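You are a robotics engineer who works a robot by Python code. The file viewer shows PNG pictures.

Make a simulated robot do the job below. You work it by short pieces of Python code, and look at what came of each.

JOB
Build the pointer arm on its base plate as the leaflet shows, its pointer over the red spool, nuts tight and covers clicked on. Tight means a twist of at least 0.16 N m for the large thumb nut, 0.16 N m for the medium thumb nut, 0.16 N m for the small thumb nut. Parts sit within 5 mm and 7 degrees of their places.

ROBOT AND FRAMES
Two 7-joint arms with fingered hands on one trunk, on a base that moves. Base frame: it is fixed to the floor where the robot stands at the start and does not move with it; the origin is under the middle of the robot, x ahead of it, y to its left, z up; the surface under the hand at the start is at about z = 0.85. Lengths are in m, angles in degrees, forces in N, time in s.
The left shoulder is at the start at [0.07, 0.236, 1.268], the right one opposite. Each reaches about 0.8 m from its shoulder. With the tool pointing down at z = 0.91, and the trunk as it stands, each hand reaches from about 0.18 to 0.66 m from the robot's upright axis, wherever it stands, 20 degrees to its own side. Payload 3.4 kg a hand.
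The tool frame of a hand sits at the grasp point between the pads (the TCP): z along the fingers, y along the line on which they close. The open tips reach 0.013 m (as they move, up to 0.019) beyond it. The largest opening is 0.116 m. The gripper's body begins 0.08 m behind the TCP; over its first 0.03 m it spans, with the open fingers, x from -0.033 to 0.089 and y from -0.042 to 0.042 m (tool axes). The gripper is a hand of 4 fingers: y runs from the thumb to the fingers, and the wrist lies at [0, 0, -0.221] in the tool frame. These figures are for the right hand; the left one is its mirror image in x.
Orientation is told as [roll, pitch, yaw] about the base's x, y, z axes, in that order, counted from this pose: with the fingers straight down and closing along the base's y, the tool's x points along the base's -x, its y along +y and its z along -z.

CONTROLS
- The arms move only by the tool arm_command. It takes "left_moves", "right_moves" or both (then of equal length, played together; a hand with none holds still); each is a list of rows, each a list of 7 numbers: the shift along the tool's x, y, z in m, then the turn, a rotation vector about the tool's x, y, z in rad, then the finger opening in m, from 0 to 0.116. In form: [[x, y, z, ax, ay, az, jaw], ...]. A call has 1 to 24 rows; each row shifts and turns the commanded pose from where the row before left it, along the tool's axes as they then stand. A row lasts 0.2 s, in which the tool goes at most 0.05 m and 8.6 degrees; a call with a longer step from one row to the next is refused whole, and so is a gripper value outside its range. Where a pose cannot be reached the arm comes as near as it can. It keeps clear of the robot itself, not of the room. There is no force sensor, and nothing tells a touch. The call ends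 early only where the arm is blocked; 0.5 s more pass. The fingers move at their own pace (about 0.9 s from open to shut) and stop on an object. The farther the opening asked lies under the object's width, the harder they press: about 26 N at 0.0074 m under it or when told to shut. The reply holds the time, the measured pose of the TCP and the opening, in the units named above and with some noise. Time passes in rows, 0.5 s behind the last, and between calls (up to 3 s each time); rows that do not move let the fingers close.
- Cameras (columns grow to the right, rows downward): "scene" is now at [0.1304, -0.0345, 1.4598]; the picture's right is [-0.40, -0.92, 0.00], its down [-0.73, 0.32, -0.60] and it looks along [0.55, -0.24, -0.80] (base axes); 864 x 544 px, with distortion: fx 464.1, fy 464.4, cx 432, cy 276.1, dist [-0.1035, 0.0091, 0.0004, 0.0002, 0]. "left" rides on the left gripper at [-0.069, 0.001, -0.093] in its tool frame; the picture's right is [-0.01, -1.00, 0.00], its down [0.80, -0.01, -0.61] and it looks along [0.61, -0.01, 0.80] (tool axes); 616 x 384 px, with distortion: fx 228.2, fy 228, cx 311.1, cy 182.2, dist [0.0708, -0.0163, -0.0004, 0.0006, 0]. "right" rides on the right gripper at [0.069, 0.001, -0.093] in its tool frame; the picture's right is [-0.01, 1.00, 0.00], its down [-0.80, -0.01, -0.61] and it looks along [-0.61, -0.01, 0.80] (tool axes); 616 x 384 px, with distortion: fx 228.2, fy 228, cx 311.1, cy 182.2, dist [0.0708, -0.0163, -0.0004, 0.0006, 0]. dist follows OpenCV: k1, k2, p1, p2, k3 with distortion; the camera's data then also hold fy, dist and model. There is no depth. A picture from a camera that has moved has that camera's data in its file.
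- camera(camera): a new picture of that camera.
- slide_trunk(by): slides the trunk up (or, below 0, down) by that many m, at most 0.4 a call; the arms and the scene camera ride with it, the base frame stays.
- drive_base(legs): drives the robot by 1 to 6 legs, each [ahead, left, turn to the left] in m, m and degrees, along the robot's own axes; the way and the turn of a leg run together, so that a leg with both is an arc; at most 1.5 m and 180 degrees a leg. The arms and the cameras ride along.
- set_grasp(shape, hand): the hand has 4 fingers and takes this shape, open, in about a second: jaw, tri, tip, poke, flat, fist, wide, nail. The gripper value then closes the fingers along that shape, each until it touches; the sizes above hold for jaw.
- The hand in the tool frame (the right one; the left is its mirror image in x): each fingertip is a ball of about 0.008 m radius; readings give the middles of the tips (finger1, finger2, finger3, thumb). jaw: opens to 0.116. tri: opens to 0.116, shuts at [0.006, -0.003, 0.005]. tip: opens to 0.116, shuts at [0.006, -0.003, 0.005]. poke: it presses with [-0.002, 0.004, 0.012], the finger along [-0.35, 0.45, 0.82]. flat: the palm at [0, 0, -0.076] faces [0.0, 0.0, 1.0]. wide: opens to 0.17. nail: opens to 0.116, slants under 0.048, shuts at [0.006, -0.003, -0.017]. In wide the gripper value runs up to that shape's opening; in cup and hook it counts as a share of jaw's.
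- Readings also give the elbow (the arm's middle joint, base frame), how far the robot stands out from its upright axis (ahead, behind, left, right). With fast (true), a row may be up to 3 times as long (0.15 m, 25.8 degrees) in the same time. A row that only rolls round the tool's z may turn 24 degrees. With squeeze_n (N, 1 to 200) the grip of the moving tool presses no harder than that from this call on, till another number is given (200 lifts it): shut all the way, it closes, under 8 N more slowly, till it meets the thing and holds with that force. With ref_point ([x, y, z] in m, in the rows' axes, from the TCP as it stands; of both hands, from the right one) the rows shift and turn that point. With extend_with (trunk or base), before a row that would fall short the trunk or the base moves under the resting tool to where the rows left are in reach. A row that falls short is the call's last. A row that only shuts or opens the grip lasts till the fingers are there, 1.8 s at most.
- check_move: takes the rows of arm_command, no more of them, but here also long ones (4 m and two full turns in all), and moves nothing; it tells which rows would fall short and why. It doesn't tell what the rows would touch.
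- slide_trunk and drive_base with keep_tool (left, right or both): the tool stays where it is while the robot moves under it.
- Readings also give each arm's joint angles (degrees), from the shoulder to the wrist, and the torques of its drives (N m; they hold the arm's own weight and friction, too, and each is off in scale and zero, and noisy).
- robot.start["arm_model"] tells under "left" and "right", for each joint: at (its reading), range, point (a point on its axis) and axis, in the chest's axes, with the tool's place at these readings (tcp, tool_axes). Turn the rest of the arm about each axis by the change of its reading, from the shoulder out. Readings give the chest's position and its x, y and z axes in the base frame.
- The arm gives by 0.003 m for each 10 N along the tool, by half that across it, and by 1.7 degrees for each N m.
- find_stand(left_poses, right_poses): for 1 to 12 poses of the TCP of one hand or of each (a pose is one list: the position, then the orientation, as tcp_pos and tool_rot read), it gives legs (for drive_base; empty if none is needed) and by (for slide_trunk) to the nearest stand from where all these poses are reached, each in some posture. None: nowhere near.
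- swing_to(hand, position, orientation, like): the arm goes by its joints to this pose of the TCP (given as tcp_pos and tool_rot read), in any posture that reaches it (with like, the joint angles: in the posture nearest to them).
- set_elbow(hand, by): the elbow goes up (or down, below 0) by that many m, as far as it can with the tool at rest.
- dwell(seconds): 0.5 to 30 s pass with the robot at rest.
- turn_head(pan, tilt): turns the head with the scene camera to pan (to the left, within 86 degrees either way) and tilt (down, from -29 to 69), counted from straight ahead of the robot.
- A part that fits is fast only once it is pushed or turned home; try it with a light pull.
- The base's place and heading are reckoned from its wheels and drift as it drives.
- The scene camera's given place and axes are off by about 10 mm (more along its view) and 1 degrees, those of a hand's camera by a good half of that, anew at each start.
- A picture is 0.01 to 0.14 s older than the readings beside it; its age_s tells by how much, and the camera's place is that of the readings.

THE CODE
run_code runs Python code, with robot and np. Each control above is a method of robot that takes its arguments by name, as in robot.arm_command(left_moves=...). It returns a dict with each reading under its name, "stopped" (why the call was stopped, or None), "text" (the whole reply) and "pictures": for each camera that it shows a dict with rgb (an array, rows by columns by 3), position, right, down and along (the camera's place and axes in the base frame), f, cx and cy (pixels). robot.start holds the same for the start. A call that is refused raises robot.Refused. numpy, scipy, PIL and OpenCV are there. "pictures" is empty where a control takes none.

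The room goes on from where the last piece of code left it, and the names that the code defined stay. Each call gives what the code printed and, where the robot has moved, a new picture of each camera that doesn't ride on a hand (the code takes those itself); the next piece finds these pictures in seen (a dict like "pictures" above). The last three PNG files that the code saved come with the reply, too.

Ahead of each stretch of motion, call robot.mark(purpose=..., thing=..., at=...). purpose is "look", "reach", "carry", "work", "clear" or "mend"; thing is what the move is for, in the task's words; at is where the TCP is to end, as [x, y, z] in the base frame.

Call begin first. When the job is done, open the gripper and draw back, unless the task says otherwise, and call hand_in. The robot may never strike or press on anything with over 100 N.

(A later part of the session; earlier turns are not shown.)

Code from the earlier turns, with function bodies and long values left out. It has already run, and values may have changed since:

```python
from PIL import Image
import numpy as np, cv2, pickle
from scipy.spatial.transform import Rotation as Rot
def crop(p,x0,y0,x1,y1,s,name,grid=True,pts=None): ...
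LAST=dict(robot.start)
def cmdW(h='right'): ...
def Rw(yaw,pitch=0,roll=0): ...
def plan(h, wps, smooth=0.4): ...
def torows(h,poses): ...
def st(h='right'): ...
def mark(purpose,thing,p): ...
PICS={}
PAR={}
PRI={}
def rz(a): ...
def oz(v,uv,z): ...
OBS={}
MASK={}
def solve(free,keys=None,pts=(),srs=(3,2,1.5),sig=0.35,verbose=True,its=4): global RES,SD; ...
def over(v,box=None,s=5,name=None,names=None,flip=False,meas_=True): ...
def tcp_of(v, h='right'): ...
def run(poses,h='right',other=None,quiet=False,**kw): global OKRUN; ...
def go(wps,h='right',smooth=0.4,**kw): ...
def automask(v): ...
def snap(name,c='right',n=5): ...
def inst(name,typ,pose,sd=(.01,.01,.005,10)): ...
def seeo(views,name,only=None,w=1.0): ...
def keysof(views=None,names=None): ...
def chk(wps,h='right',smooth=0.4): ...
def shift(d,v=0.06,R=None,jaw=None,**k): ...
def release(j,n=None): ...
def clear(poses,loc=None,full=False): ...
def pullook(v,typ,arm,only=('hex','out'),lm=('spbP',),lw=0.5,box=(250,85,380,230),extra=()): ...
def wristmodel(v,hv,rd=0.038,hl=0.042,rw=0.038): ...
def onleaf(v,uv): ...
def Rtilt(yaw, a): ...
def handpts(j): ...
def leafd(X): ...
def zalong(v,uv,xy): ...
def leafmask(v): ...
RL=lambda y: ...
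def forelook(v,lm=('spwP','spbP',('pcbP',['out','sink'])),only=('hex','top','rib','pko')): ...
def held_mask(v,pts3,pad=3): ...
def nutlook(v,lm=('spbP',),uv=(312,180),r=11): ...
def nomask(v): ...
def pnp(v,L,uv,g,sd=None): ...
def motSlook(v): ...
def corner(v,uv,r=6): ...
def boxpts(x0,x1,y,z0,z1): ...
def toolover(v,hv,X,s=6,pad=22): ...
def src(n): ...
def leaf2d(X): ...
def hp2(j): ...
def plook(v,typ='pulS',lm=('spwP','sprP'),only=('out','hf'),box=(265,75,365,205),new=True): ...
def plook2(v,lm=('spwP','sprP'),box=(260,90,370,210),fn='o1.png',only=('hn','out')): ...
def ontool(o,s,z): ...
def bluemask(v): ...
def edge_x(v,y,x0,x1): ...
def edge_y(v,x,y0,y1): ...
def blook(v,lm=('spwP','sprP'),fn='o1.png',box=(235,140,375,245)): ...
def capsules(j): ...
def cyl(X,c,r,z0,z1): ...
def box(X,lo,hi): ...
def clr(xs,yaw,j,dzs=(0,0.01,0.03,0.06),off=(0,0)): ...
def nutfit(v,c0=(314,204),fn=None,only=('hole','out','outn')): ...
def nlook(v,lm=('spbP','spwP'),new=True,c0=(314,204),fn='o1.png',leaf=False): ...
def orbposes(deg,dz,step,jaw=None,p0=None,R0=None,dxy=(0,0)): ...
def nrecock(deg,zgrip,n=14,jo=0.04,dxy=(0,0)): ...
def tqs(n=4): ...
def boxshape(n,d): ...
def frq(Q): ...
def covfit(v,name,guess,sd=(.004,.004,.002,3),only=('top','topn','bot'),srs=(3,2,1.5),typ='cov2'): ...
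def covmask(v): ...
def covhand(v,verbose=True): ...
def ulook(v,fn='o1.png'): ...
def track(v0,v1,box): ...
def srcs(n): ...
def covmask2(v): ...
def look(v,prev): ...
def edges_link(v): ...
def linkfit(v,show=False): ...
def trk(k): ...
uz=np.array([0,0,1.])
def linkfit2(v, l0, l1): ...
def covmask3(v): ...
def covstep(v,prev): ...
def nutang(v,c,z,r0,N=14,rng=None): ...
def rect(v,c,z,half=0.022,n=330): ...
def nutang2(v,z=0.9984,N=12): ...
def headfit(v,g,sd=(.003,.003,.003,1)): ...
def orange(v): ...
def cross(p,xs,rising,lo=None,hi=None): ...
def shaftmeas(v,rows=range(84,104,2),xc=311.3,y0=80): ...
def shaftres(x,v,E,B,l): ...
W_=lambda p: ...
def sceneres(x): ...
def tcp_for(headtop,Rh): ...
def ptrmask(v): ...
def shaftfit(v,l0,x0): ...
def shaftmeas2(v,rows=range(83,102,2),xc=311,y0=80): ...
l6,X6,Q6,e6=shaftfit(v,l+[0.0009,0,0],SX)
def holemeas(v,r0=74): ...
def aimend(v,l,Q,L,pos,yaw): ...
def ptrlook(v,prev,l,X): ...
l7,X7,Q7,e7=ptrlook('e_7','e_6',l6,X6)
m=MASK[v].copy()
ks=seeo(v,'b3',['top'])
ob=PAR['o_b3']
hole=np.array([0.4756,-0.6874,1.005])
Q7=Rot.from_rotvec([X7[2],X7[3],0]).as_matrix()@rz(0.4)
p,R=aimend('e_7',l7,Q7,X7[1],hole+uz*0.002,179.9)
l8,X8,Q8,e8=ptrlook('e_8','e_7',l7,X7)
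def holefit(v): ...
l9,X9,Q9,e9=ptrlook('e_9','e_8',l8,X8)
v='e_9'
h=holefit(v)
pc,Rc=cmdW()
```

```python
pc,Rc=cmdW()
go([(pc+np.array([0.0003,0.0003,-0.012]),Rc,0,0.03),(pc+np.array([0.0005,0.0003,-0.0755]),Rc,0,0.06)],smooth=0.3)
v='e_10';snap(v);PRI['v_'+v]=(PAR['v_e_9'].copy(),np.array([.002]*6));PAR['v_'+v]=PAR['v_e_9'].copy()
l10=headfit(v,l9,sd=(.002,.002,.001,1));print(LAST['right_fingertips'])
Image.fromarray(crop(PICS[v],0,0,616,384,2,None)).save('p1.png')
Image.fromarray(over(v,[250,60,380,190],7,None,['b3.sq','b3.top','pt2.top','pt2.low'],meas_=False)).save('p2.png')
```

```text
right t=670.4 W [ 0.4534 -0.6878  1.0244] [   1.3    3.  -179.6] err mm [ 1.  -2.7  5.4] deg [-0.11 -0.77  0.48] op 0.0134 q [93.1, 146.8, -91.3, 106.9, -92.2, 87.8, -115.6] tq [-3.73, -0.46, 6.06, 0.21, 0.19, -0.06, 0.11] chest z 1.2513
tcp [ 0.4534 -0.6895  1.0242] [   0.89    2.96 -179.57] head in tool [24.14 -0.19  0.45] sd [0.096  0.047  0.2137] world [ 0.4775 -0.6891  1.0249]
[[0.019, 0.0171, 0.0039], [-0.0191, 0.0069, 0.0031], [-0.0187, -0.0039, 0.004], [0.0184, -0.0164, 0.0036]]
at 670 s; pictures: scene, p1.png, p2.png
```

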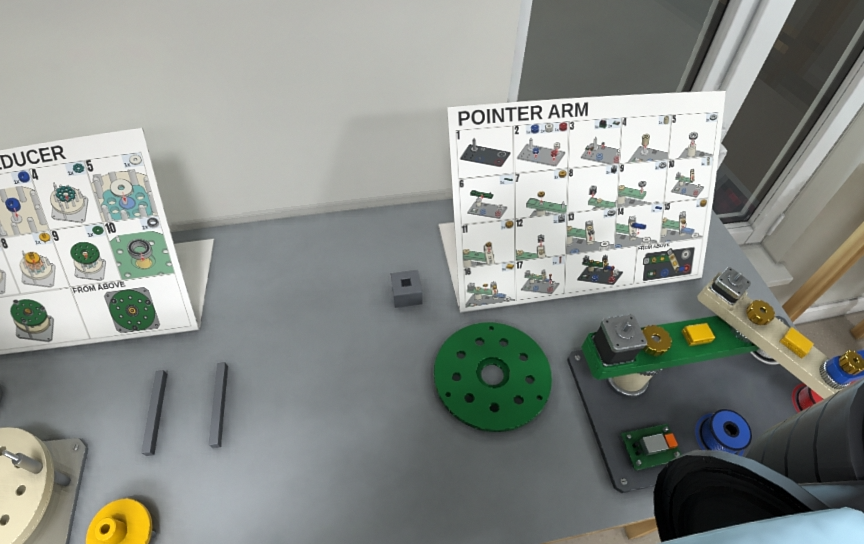

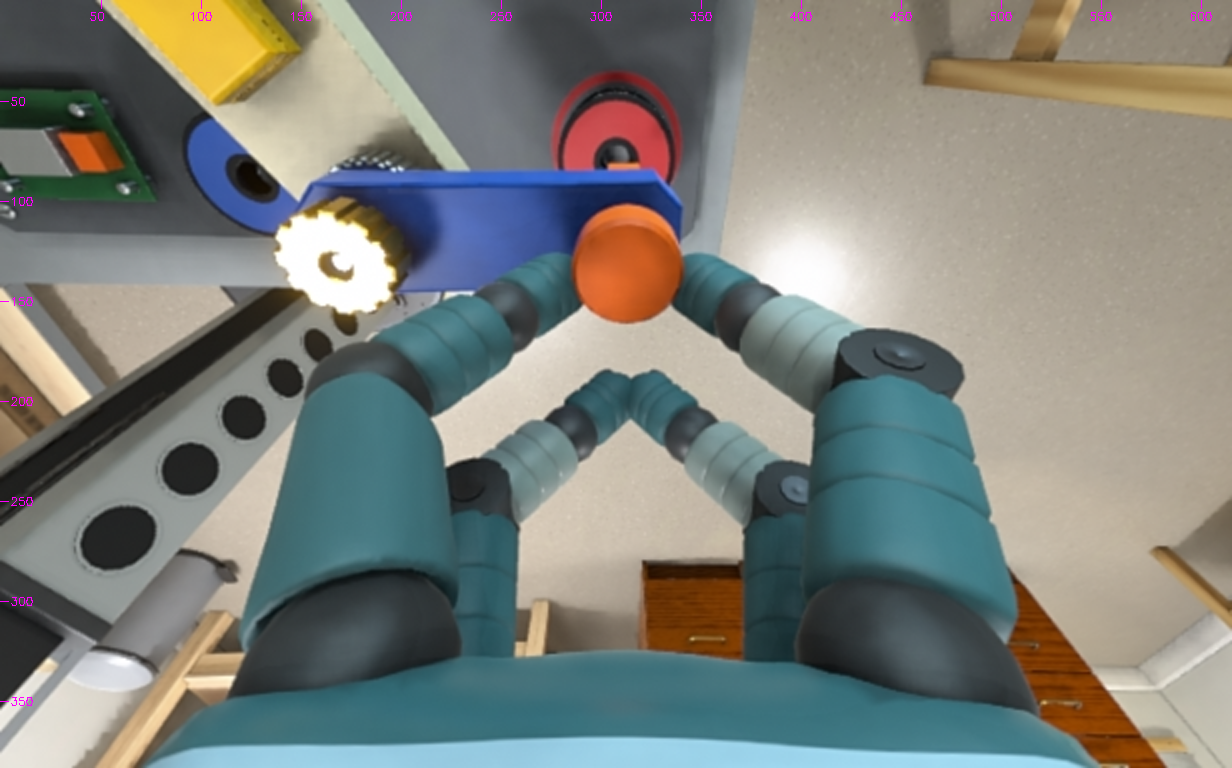

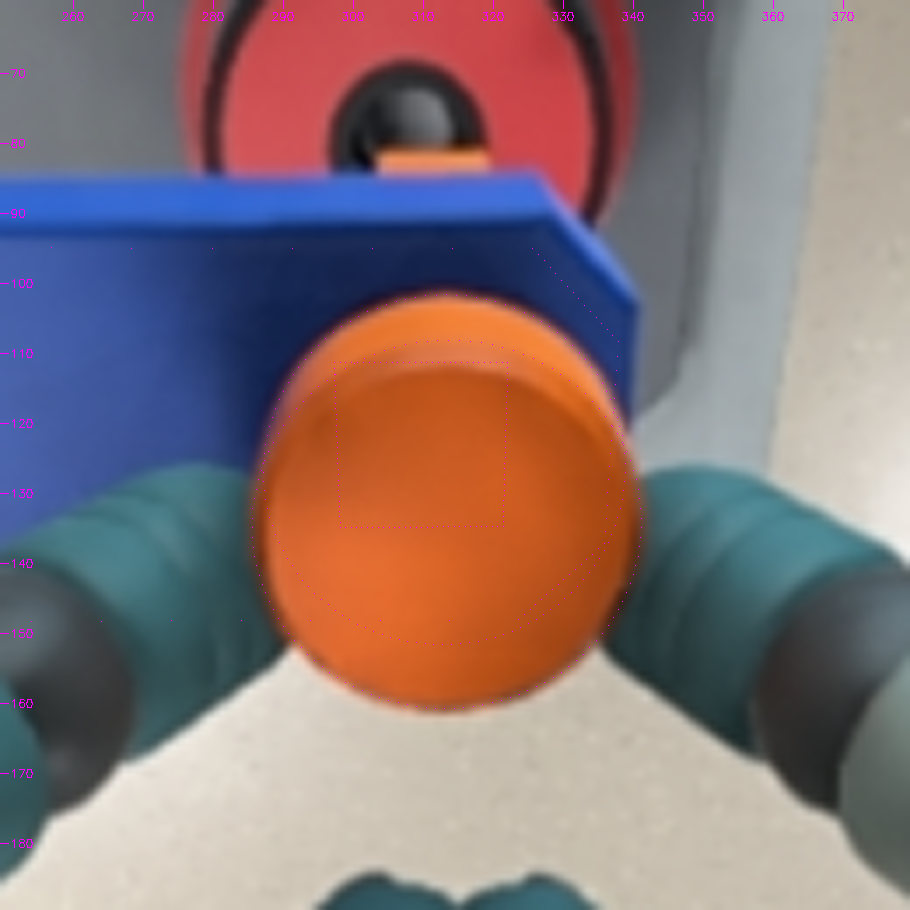

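```python
def regv(v,prev):
    PRI['v_'+v]=(PAR['v_'+prev].copy(),np.array([.002]*6));PAR['v_'+v]=PAR['v_'+prev].copy()
    for k in keysof([v]):del OBS[k]
    automask(v);im=PICS[v]['rgb'].astype(int);m=MASK[v].astype(np.uint8)
    cv2.fillPoly(m,[np.array([[135,110],[150,82],[300,82],[300,78],[322,78],[335,82],[346,100],[346,170],[135,170]])],1)
    cv2.fillPoly(m,[np.array([[45,0],[140,112],[240,90],[175,0]])],1);MASK[v]=m>0
    for o in ['spbP','sprP']:seeo(v,o)
    seeo(v,'pcbP',['out'])
    solve(['v_'+v],keys=keysof([v]),srs=(4,2,1.5),verbose=False);print((PAR['v_'+v]*1000).round(1),(SD['v_'+v]*1000).round(1),{k[1]:round(float(np.median(np.abs(x))),2) for k,x in RES.items() if len(x)>8})
regv('e_10','e_9');l10=headfit('e_10',l10,sd=(.002,.002,.001,1))
print('spool',PAR['o_sprP'][:3],'miss',(PAR['o_pt2'][:2]-PAR['o_sprP'][:2])*1000)
Image.fromarray(over('e_10',[0,20,400,170],4,None)).save('o1.png')
k='S67';snap(k,'scene');trk(k);trk('S64')
```

```text
[-0.5 -3.6 -1.5  7.3  1.6 -0.4] [0.5 0.4 0.4 1.7 1.9 0.5] {'spbP.lab': 0.08, 'spbP.hub': 0.11, 'sprP.lab': 0.05, 'sprP.hub': 0.11, 'pcbP.out': 0.43}
tcp [ 0.4529 -0.6888  1.0222] [   0.83    2.93 -179.64] head in tool [24.14 -0.21  0.43] sd [0.0981 0.0483 0.2165] world [ 0.477  -0.6885  1.023 ]
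spool [ 0.4748 -0.6855  0.8884] miss [ 2.2186 -2.9813]
S67 motS [-0.9   1.08] nutM [-0.71  0.67] nutS [-0.12 -0.83] red [-0.37 -0.35]
S64 motS [ 2.04 -1.96] nutM [ 2.31 -2.06] nutS [ 3.05 -2.84] red [ 2.39 -2.11]
at 670 s; pictures: o1.png
```

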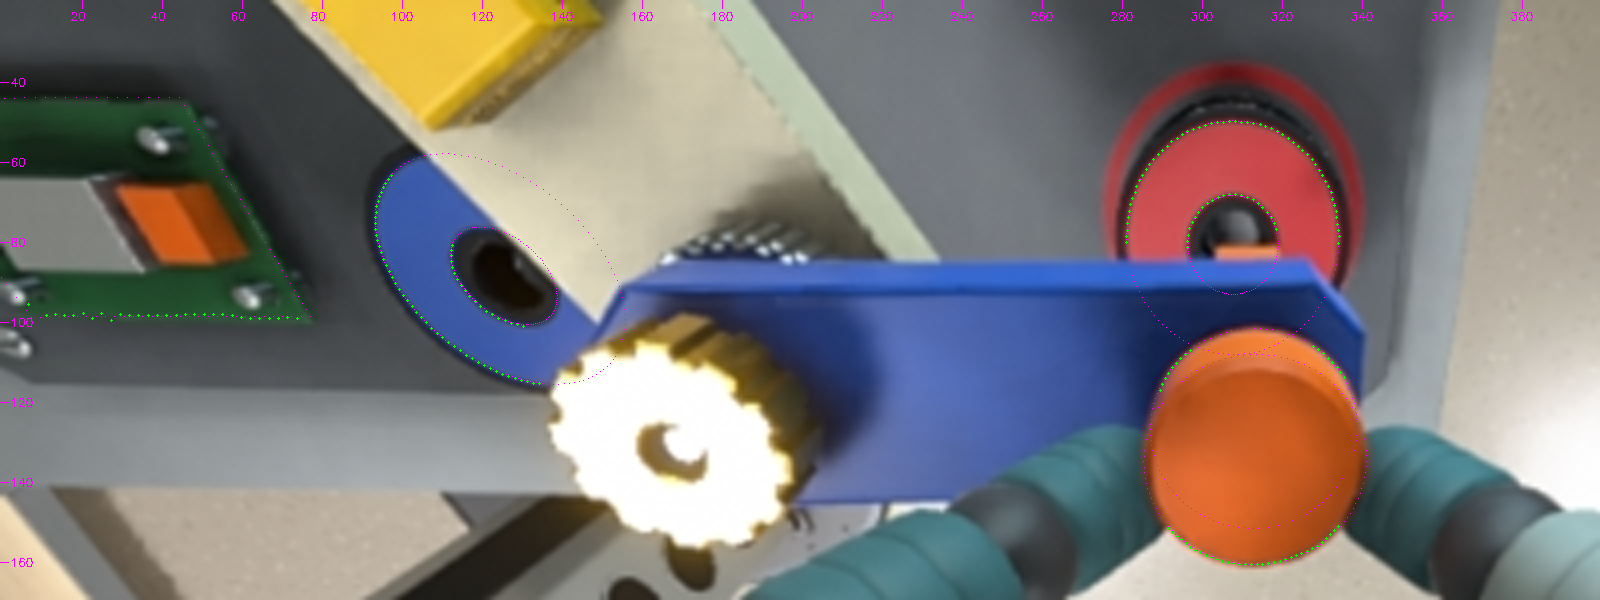

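```python
pc,Rc=cmdW()
go([(pc+np.array([-0.0026,0.0028,-0.0058]),Rc,0,0.015)],smooth=0.2)
v='e_11';snap(v);regv(v,'e_10');l11=headfit(v,l10,sd=(.002,.002,.001,1));print(LAST['right_fingertips'])
print('miss',(PAR['o_pt2'][:2]-PAR['o_sprP'][:2])*1000)
Image.fromarray(over(v,[120,20,400,190],5,None,['sprP.lab','b3.top','pt2.top'],meas_=False)).save('p1.png')
```

```text
right t=671.8 W [ 0.4488 -0.6858  1.0173] [   1.1    3.  -179.8] err mm [-1.  -3.5  4.1] deg [ 0.09 -0.77  0.29] op 0.0133 q [64.7, 146.7, -91.9, 107.7, -73.5, 65.7, -118.2] tq [-4.26, 3.68, 5.6, -2.06, 0.11, -0.03, 0.08] chest z 1.2502
[ 0.8 -4.4 -0.9  7.5  1.2 -1.5] [0.4 0.4 0.3 1.7 1.9 0.5] {'spbP.lab': 0.06, 'spbP.hub': 0.04, 'sprP.lab': 0.05, 'sprP.hub': 0.06, 'pcbP.out': 0.55}
tcp [ 0.45   -0.6864  1.0162] [   0.84    2.9  -179.79] head in tool [24.39 -0.15  0.11] sd [0.0953 0.0471 0.2134] world [ 0.4743 -0.6861  1.0173]
[[0.019, 0.0171, 0.0039], [-0.0191, 0.0069, 0.0031], [-0.0187, -0.0039, 0.004], [0.0184, -0.0164, 0.0036]]
miss [-0.4458 -0.6325]
at 672 s; pictures: scene, p1.png
```

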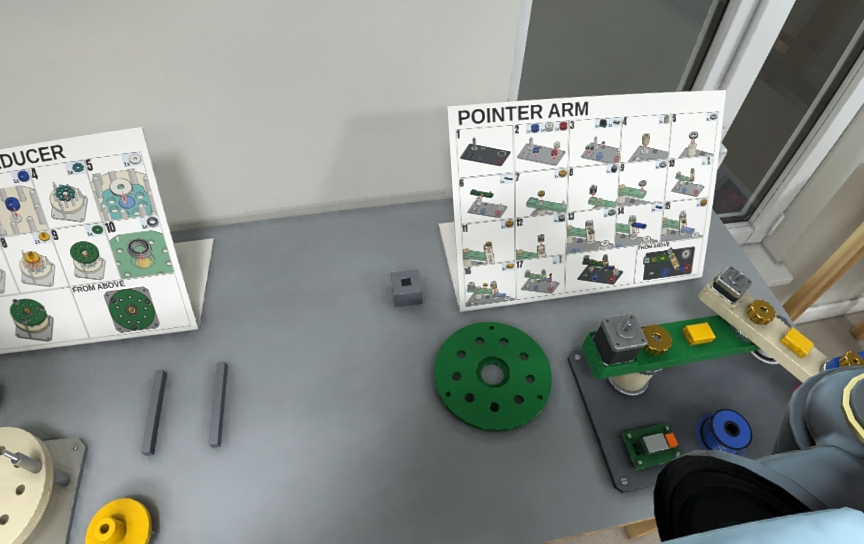

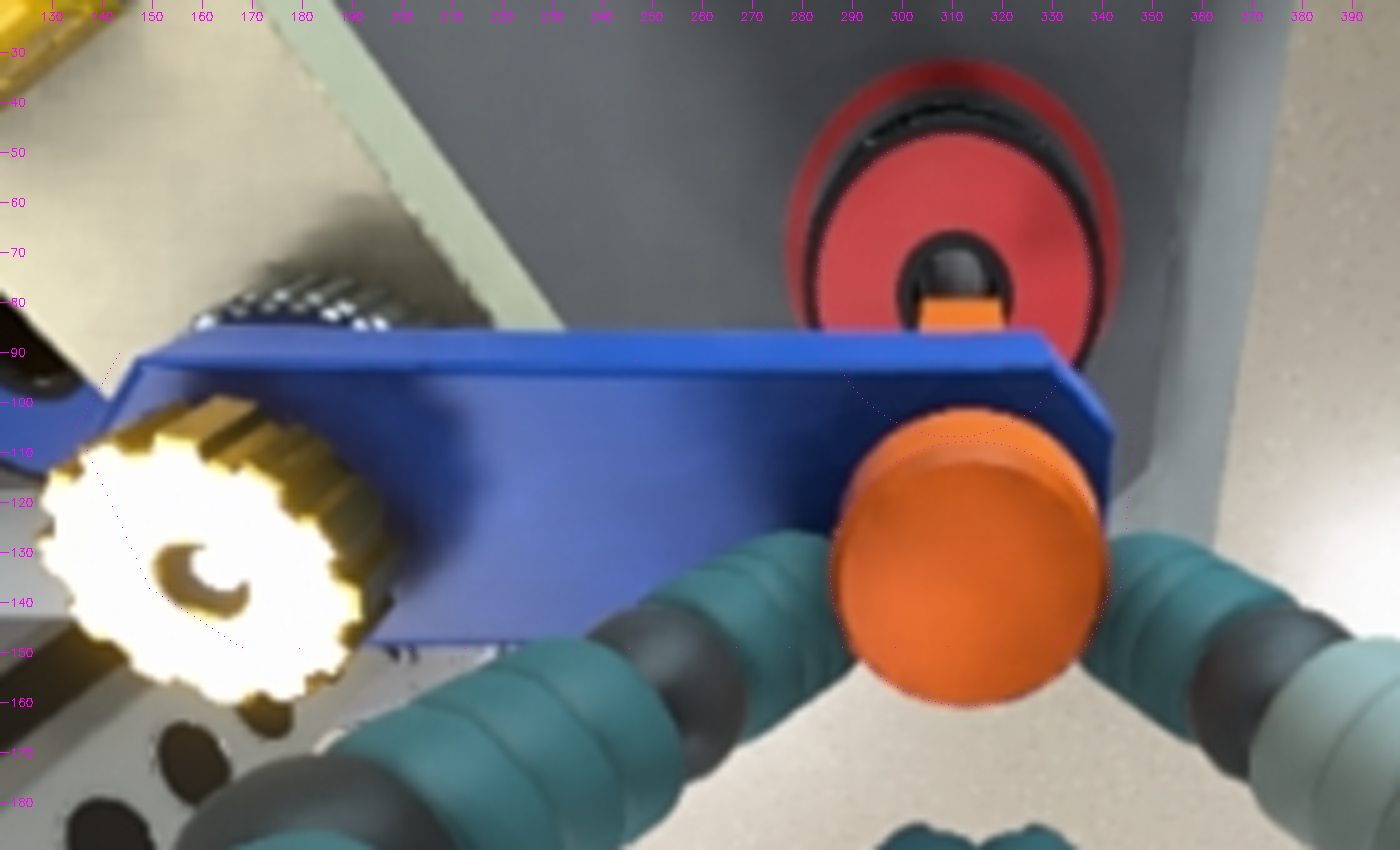

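```python
def linktop(v):
    g=PICS[v]['rgb'].astype(float);b=g[...,2]-g[...,0];s=g.sum(2)
    return None
v='e_11'
for z in (1.000,1.002,1.004,1.005,1.006):
    a=oz('e_11',(230,93.2),z);b=oz('e_11',(230,148.2),z);a6=oz('e_6',(275,62.7),z);b6=oz('e_6',(275,98.2),z)
    e1=oz('e_11',(342,110),z);e0=oz('e_11',(147.5,92.5),z);e16=oz('e_6',(326,75),z)
    print(z,'width e_11 %.2f  e_6 %.2f'%((a[0]-b[0])*1000,(a6[0]-b6[0])*1000),'centre',((a+b)/2)[0].round(4),((a6+b6)/2)[0].round(4),'end u',e1[1].round(4),e16[1].round(4))
Image.fromarray(np.hstack([crop(PICS['e_11'],215,78,245,158,10,None),crop(PICS['e_6'],260,40,290,120,10,None),crop(PICS['e_8'],255,40,285,120,10,None)])).save('o1.png')
```

```text
1.0 width e_11 28.98  e_6 29.57 centre 0.4743 0.4746 end u -0.7008 -0.7023
1.002 width e_11 28.48  e_6 29.31 centre 0.475 0.475 end u -0.7006 -0.7022
1.004 width e_11 27.98  e_6 29.04 centre 0.4757 0.4754 end u -0.7003 -0.702
1.005 width e_11 27.73  e_6 28.91 centre 0.4761 0.4756 end u -0.7001 -0.702
1.006 width e_11 27.49  e_6 28.78 centre 0.4764 0.4758 end u -0.7 -0.7019
at 672 s; pictures: o1.png
```

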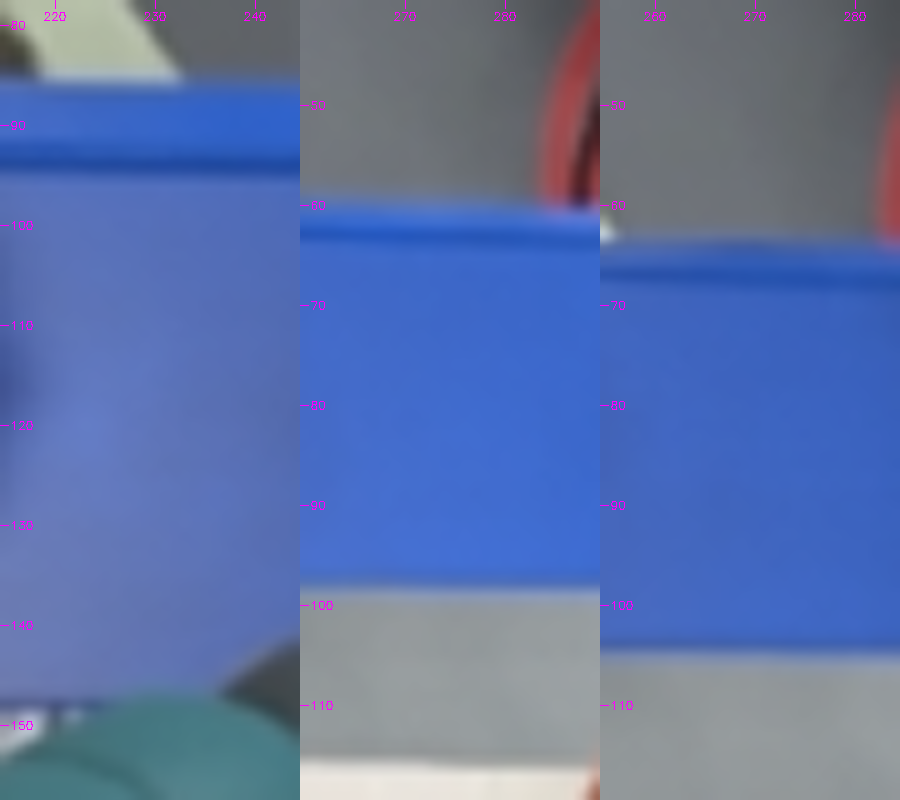

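```python
pc,Rc=cmdW()
go([(pc+np.array([0.0002,0.0002,-0.003]),Rc,0,0.015)],smooth=0.2)
v='e_12';snap(v);regv(v,'e_11');l12=headfit(v,l11,sd=(.002,.002,.001,1));print(LAST['right_fingertips'])
print('miss',(PAR['o_pt2'][:2]-PAR['o_sprP'][:2])*1000)
for b in [(130,98,200,160),(320,82,346,112),(280,32,345,75),(295,100,332,160)]:print(b,track('e_11','e_12',b))
Image.fromarray(np.vstack([crop(PICS[k],120,20,400,190,4,None) for k in ['e_11','e_12']])).save('p1.png')
```

```text
right t=672.6 W [ 0.4503 -0.6838  1.0147] [   1.3    2.9 -179.7] err mm [ 0.3 -1.7  4.5] deg [-0.11 -0.67  0.38] op 0.0133 q [64.7, 146.6, -92.3, 107.9, -73.8, 65.2, -117.9] tq [-3.24, 3.34, 5.4, -1.2, 0.27, 0.03, 0.07] chest z 1.2502
[-0.6 -4.  -1.5  7.7  1.6 -2.3] [0.4 0.4 0.3 1.7 1.9 0.5] {'spbP.lab': 0.04, 'spbP.hub': 0.08, 'sprP.lab': 0.05, 'sprP.hub': 0.07, 'pcbP.out': 0.27}
tcp [ 0.4497 -0.6857  1.0135] [   0.85    2.82 -179.79] head in tool [24.4  -0.1   0.06] sd [0.0957 0.0474 0.2142] world [ 0.4741 -0.6856  1.0147]
[[0.019, 0.0171, 0.0039], [-0.0191, 0.0069, 0.0031], [-0.0187, -0.0039, 0.004], [0.0184, -0.0164, 0.0036]]
miss [-0.6846 -0.0415]
(130, 98, 200, 160) [-2.9   2.76]
(320, 82, 346, 112) [0.76 1.06]
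(280, 32, 345, 75) [ 0.71 -0.33]
(295, 100, 332, 160) [ 0.07 -0.02]
at 673 s; pictures: scene, p1.png
```

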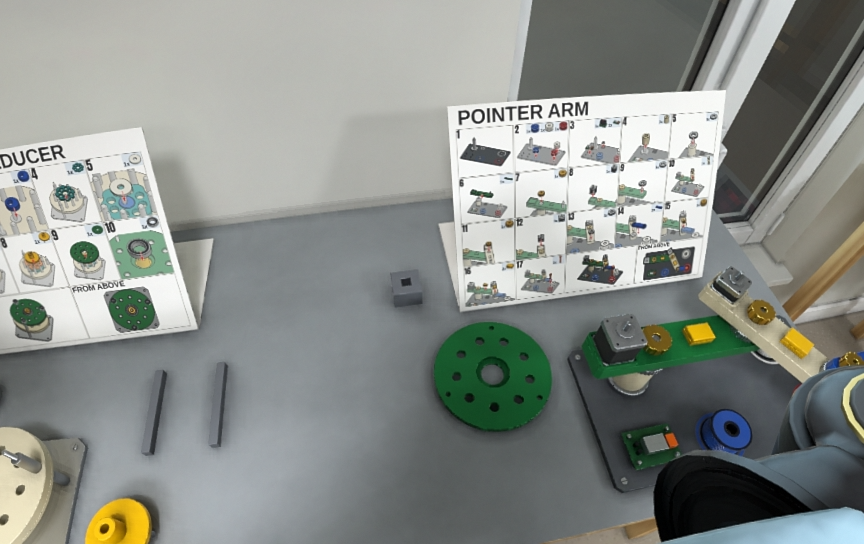

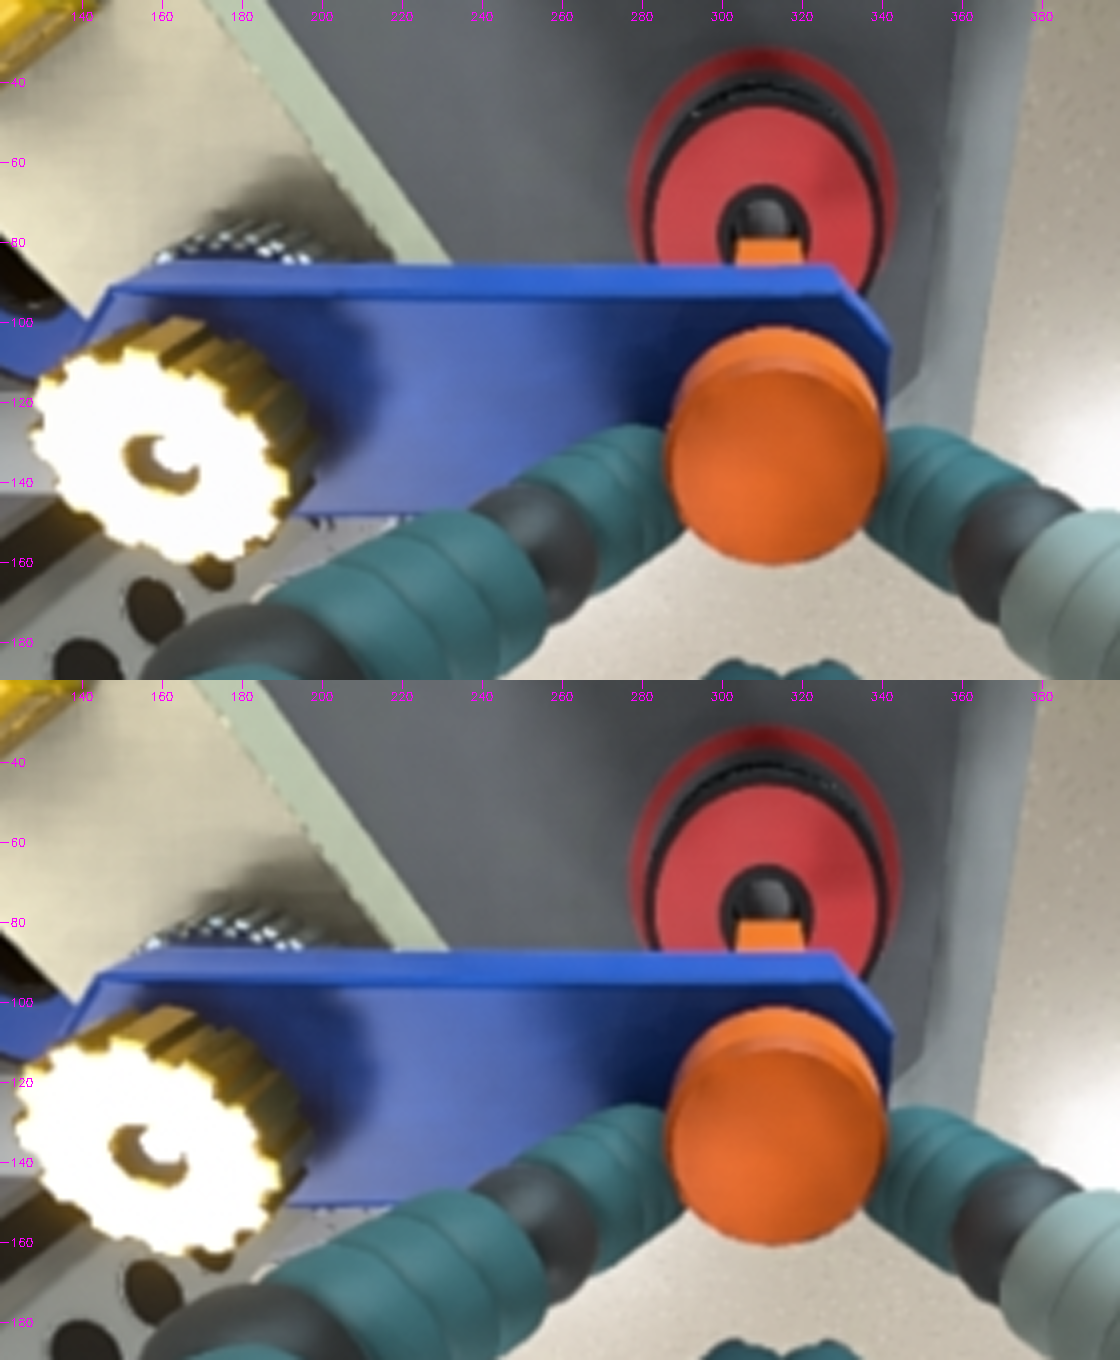

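```python
mark('clear','orange pointer',cmdW()[0]+uz*0.08)
release(0.036)
v='e_13';snap(v);regv(v,'e_12');st();print(LAST['right_fingertips'])
t,Rt=tcp_of(v);automask(v);m=MASK[v].copy();m[90:175,280:346]=False;MASK[v]=m
for k in keysof(None,['pt2']):del OBS[k]
inst('pt2','ptr',[0.4745,-0.6857,1.012,0],(.003,.003,.003,1));ks=seeo(v,'pt2');solve(['o_pt2'],keys=ks,srs=(4,2,1.5))
for b in [(128,100,198,160),(322,84,346,112),(280,32,345,75),(295,100,332,160)]:print(b,track('e_12','e_13',b))
Image.fromarray(np.vstack([crop(PICS[k],120,20,400,190,4,None) for k in ['e_12','e_13']])).save('o1.png')
```

```text
[-0.6 -3.7 -2.1  7.6  1.6 -1.6] [0.4 0.4 0.3 1.7 1.9 0.5] {'spbP.lab': 0.03, 'spbP.hub': 0.05, 'sprP.lab': 0.07, 'sprP.hub': 0.06, 'pcbP.out': 0.25}
right t=673.8 W [ 0.4505 -0.6833  1.0147] [   1.1    2.9 -179.7] err mm [ 0.6 -1.2  4.5] deg [ 0.09 -0.67  0.39] op 0.0389 q [64.7, 146.6, -92.4, 108.0, -73.8, 65.2, -117.9] tq [-3.8, 4.08, 5.85, -2.02, 0.11, 0.01, 0.07] chest z 1.2502
[[0.0197, 0.0257, 0.0053], [-0.0197, 0.0258, 0.0039], [-0.0195, -0.0246, 0.0043], [0.019, -0.0282, 0.0044]]
med|r| {'e_13': 0.13}
o_pt2 [ 0.4742 -0.6866  1.008  -0.    ] sd [0.0001 0.0001 0.0002 1.    ]
(128, 100, 198, 160) [ 2.83 -1.19]
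(322, 84, 346, 112) [ 2.03 -3.24]
(280, 32, 345, 75) [0.78 0.2 ]
(295, 100, 332, 160) [ 2.94 -4.49]
at 674 s; pictures: scene, o1.png
```

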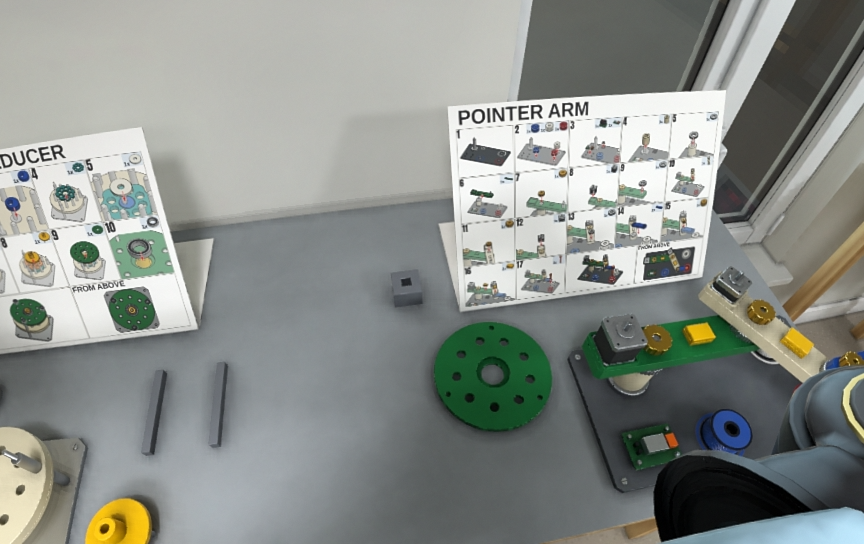

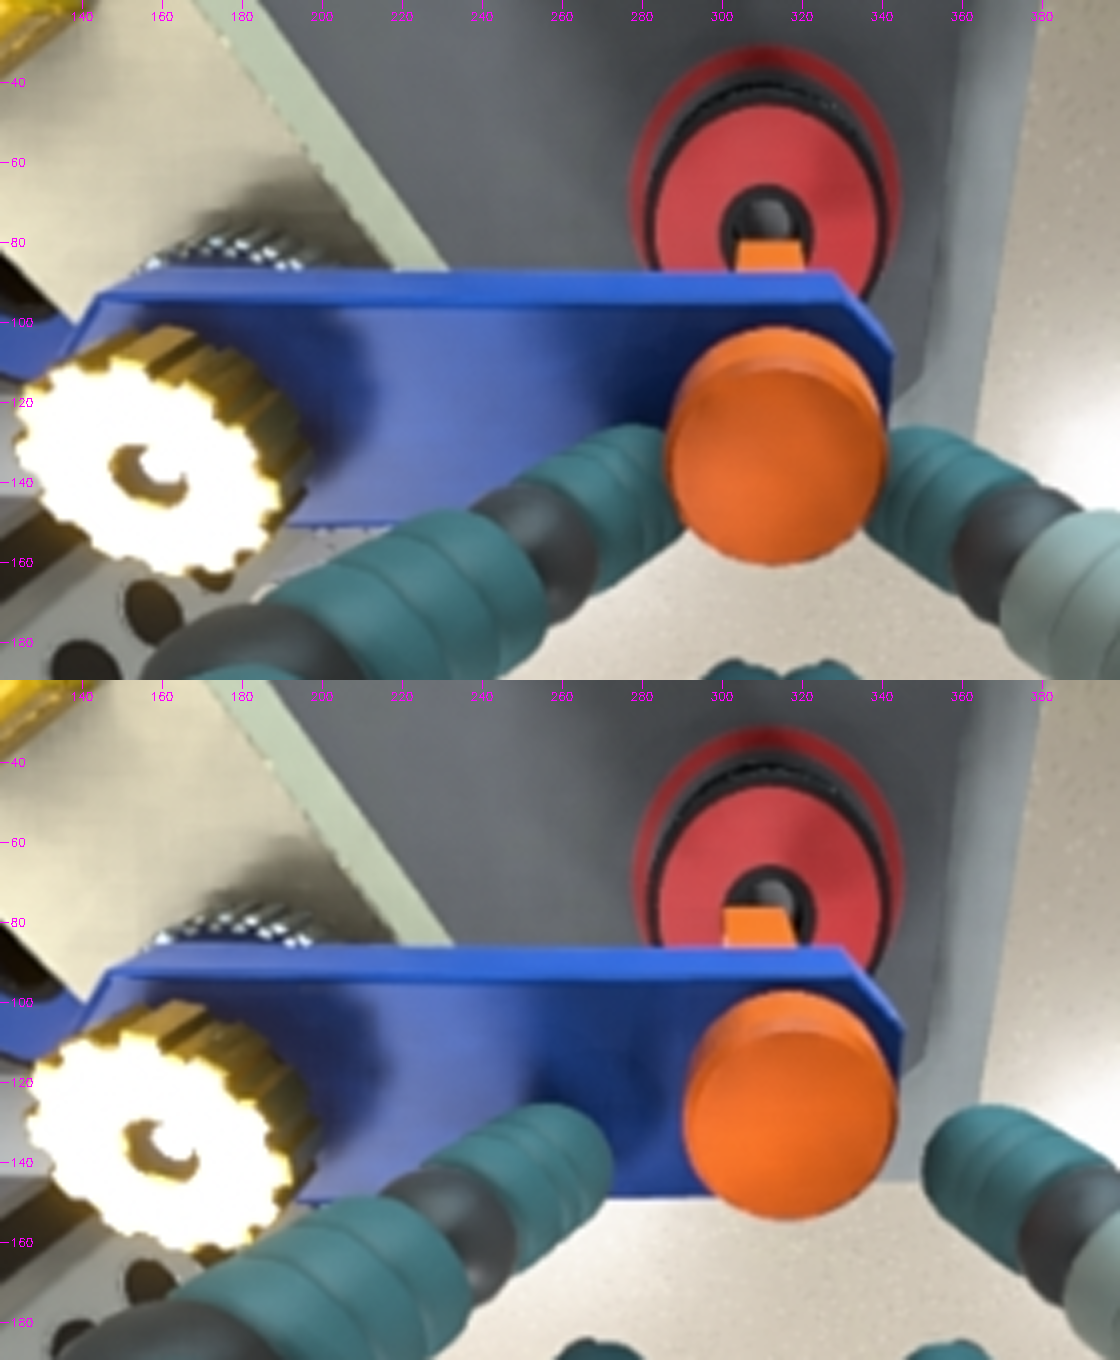

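```python
pc,Rc=cmdW()
go([(pc+uz*0.02,Rc,0.042,0.06),(pc+np.array([0.012,0.004,0.06]),Rc,0.05,0.12)],smooth=0.2)
v='e_14';snap(v);print(LAST['right_fingertips'])
Image.fromarray(crop(PICS[v],0,0,616,384,2,None)).save('p1.png')
Image.fromarray(crop(PICS[v],170,30,370,150,7,None)).save('p2.png')
```

```text
5 rows (x1): right hand would fall short: row 2, 3 (row 2: joint 2 at its end (1 is at the shoulder); short by 0.009 m and 0.0 degrees; another posture of the arm reaches the last pose; with extend_with the robot looks for a place from which the rows are in reach)
Traceback (most recent call last):
  File "code343", line 2, in <module>
    go([(pc+uz*0.02,Rc,0.042,0.06),(pc+np.array([0.012,0.004,0.06]),Rc,0.05,0.12)],smooth=0.2)
    ~~^^^^^^^^^^^^^^^^^^^^^^^^^^^^^^^^^^^^^^^^^^^^^^^^^^^^^^^^^^^^^^^^^^^^^^^^^^^^^^^^^^^^^^^^
  File "code19", line 9, in go
    if not chk(wps,h,smooth): raise RuntimeError('not in reach; nothing moved')
                              ^^^^^^^^^^^^^^^^^^^^^^^^^^^^^^^^^^^^^^^^^^^^^^^^^
RuntimeError: not in reach; nothing moved
at 674 s; pictures: scene
```

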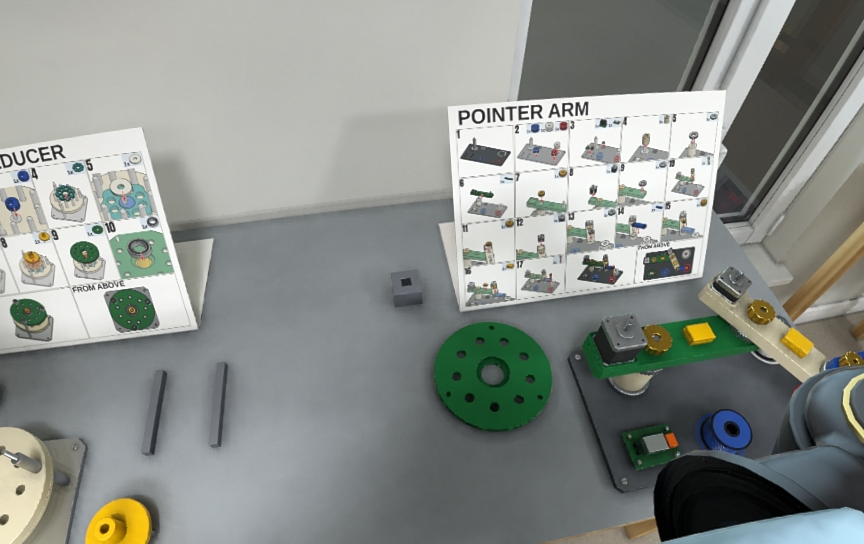

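```python
pc,Rc=cmdW()
for k in (0.5,0.8,1.1):
    wps=[(pc+np.array([0.02*k,-0.001,0.02]),Rc,0.042,0.07),(pc+np.array([0.05*k,0.0,0.06]),Rc,0.05,0.12)]
    if chk(wps,'right',0.2):print('ok',k);break
else: raise RuntimeError('no path')
run(plan('right',wps,0.2))
v='e_14';snap(v);print(LAST['right_fingertips'])
Image.fromarray(crop(PICS[v],0,0,616,384,2,None)).save('p1.png')
Image.fromarray(crop(PICS[v],170,50,370,190,7,None)).save('p2.png')
```

```text
ok 0.5
right t=675.5 W [ 0.4752 -0.6838  1.0737] [   1.3    2.9 -179.7] err mm [ 0.2 -1.7  3.5] deg [-0.11 -0.67  0.38] op 0.05 q [61.2, 145.9, -81.1, 105.5, -68.8, 73.3, -116.7] tq [-3.56, 4.23, 6.17, -2.46, 0.13, 0.04, 0.1] chest z 1.2502
[[0.0187, 0.0329, 0.0051], [-0.0188, 0.0336, 0.0043], [-0.0192, -0.0336, 0.0035], [0.019, -0.0325, 0.0041]]
at 675 s; pictures: scene, p1.png, p2.png
```

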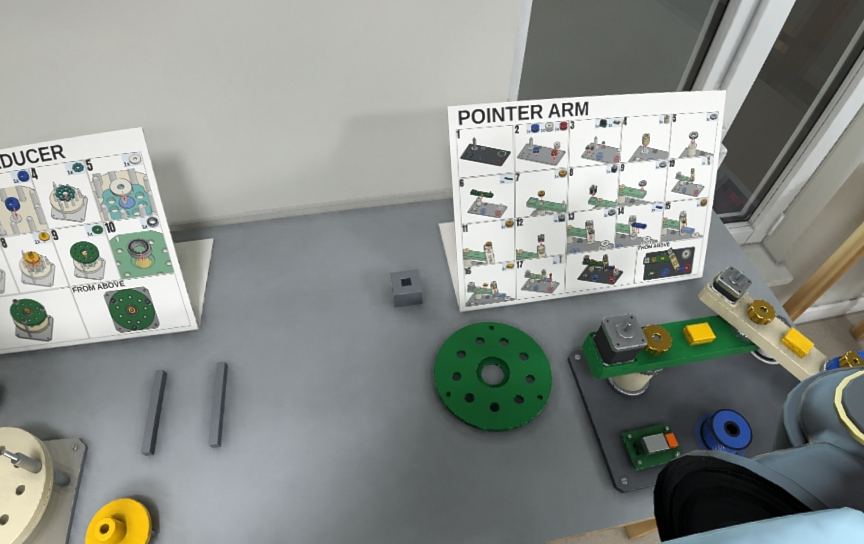

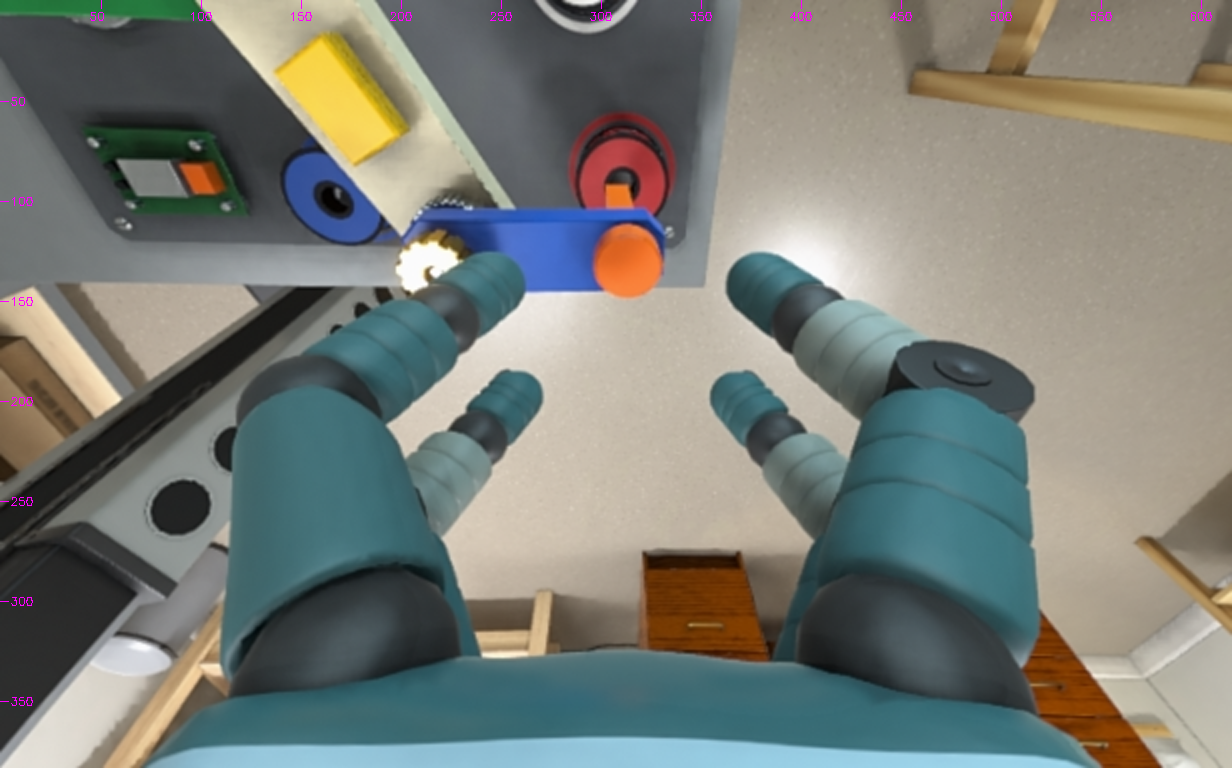

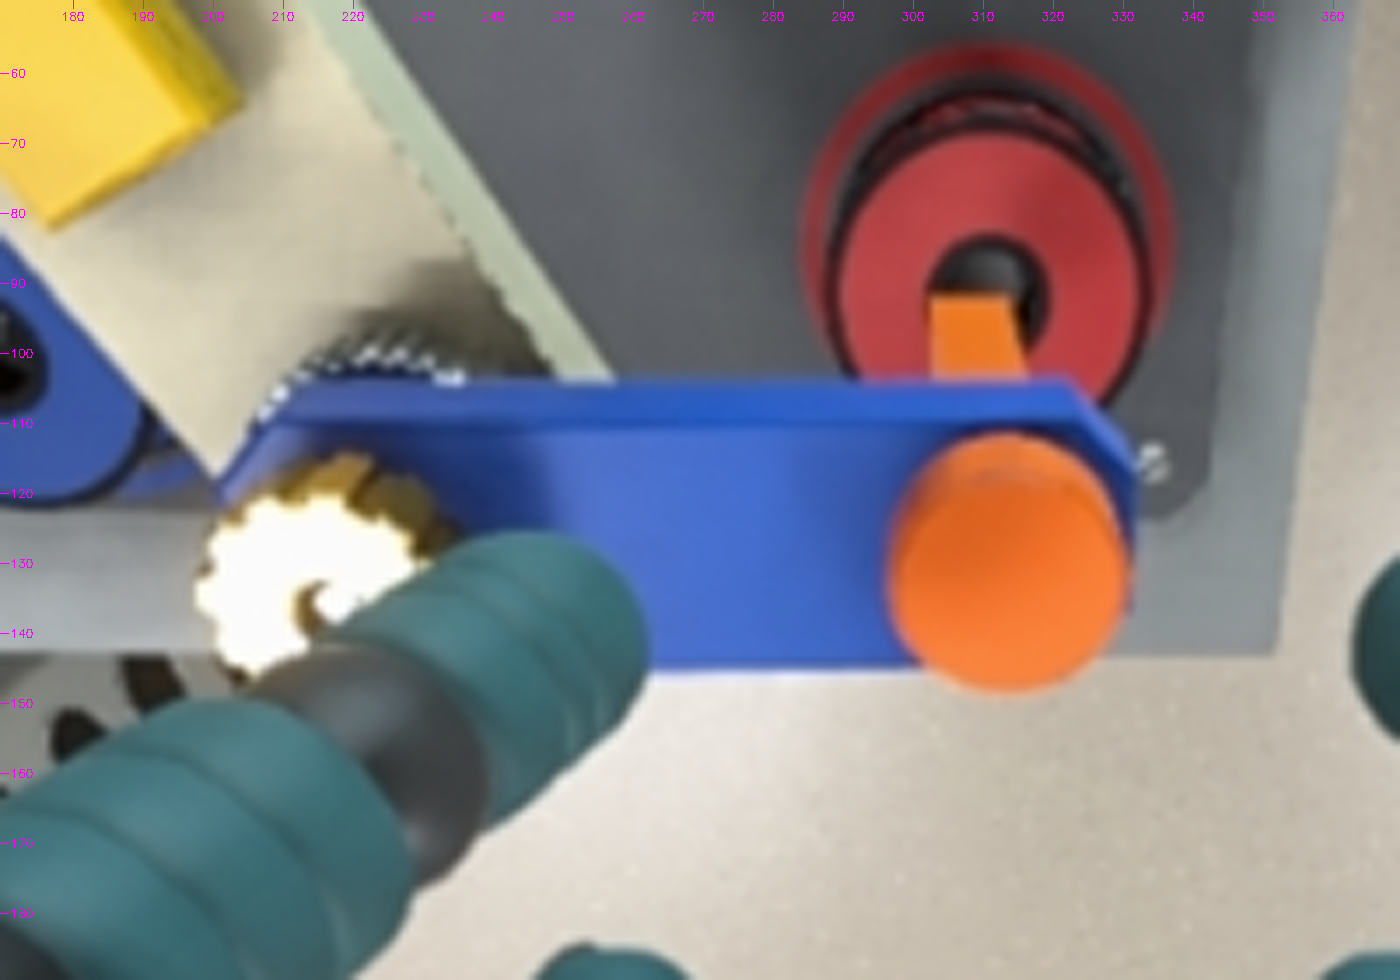

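```python
pc,Rc=cmdW()
pf=np.array([0.615,-0.655,1.125])
mark('clear','pointer arm',pf)
wps=[(pc+np.array([0.05,0.01,0.03]),Rw(180),0.06,0.16),(pf,Rw(180),0.08,0.18)]
P=plan('right',wps,0.4);clear(P)
go(wps,smooth=0.4)
v='e_15';snap(v);print(LAST['right_fingertips'])
Image.fromarray(crop(PICS[v],0,0,616,384,2,None)).save('o1.png')
Image.fromarray(crop(PICS[v],220,110,390,260,8,None)).save('o2.png')
```

```text
min leaf 0.190 wall 0.278
right t=678.2 W [ 0.6124 -0.658   1.1301] [   0.     0.4 -179.8] err mm [-2.6 -3.   5.1] deg [ 0.  -0.4  0.2] op 0.0782 q [45.4, 123.6, -54.3, 88.0, -66.8, 86.9, -104.3] tq [1.77, 8.3, 5.81, -2.12, 0.19, 0.04, 0.09] chest z 1.2496
[[0.0188, 0.0472, 0.0046], [-0.0191, 0.0488, 0.0035], [-0.0194, -0.0475, 0.0046], [0.019, -0.0474, 0.0042]]
at 678 s; pictures: scene, o1.png, o2.png
```

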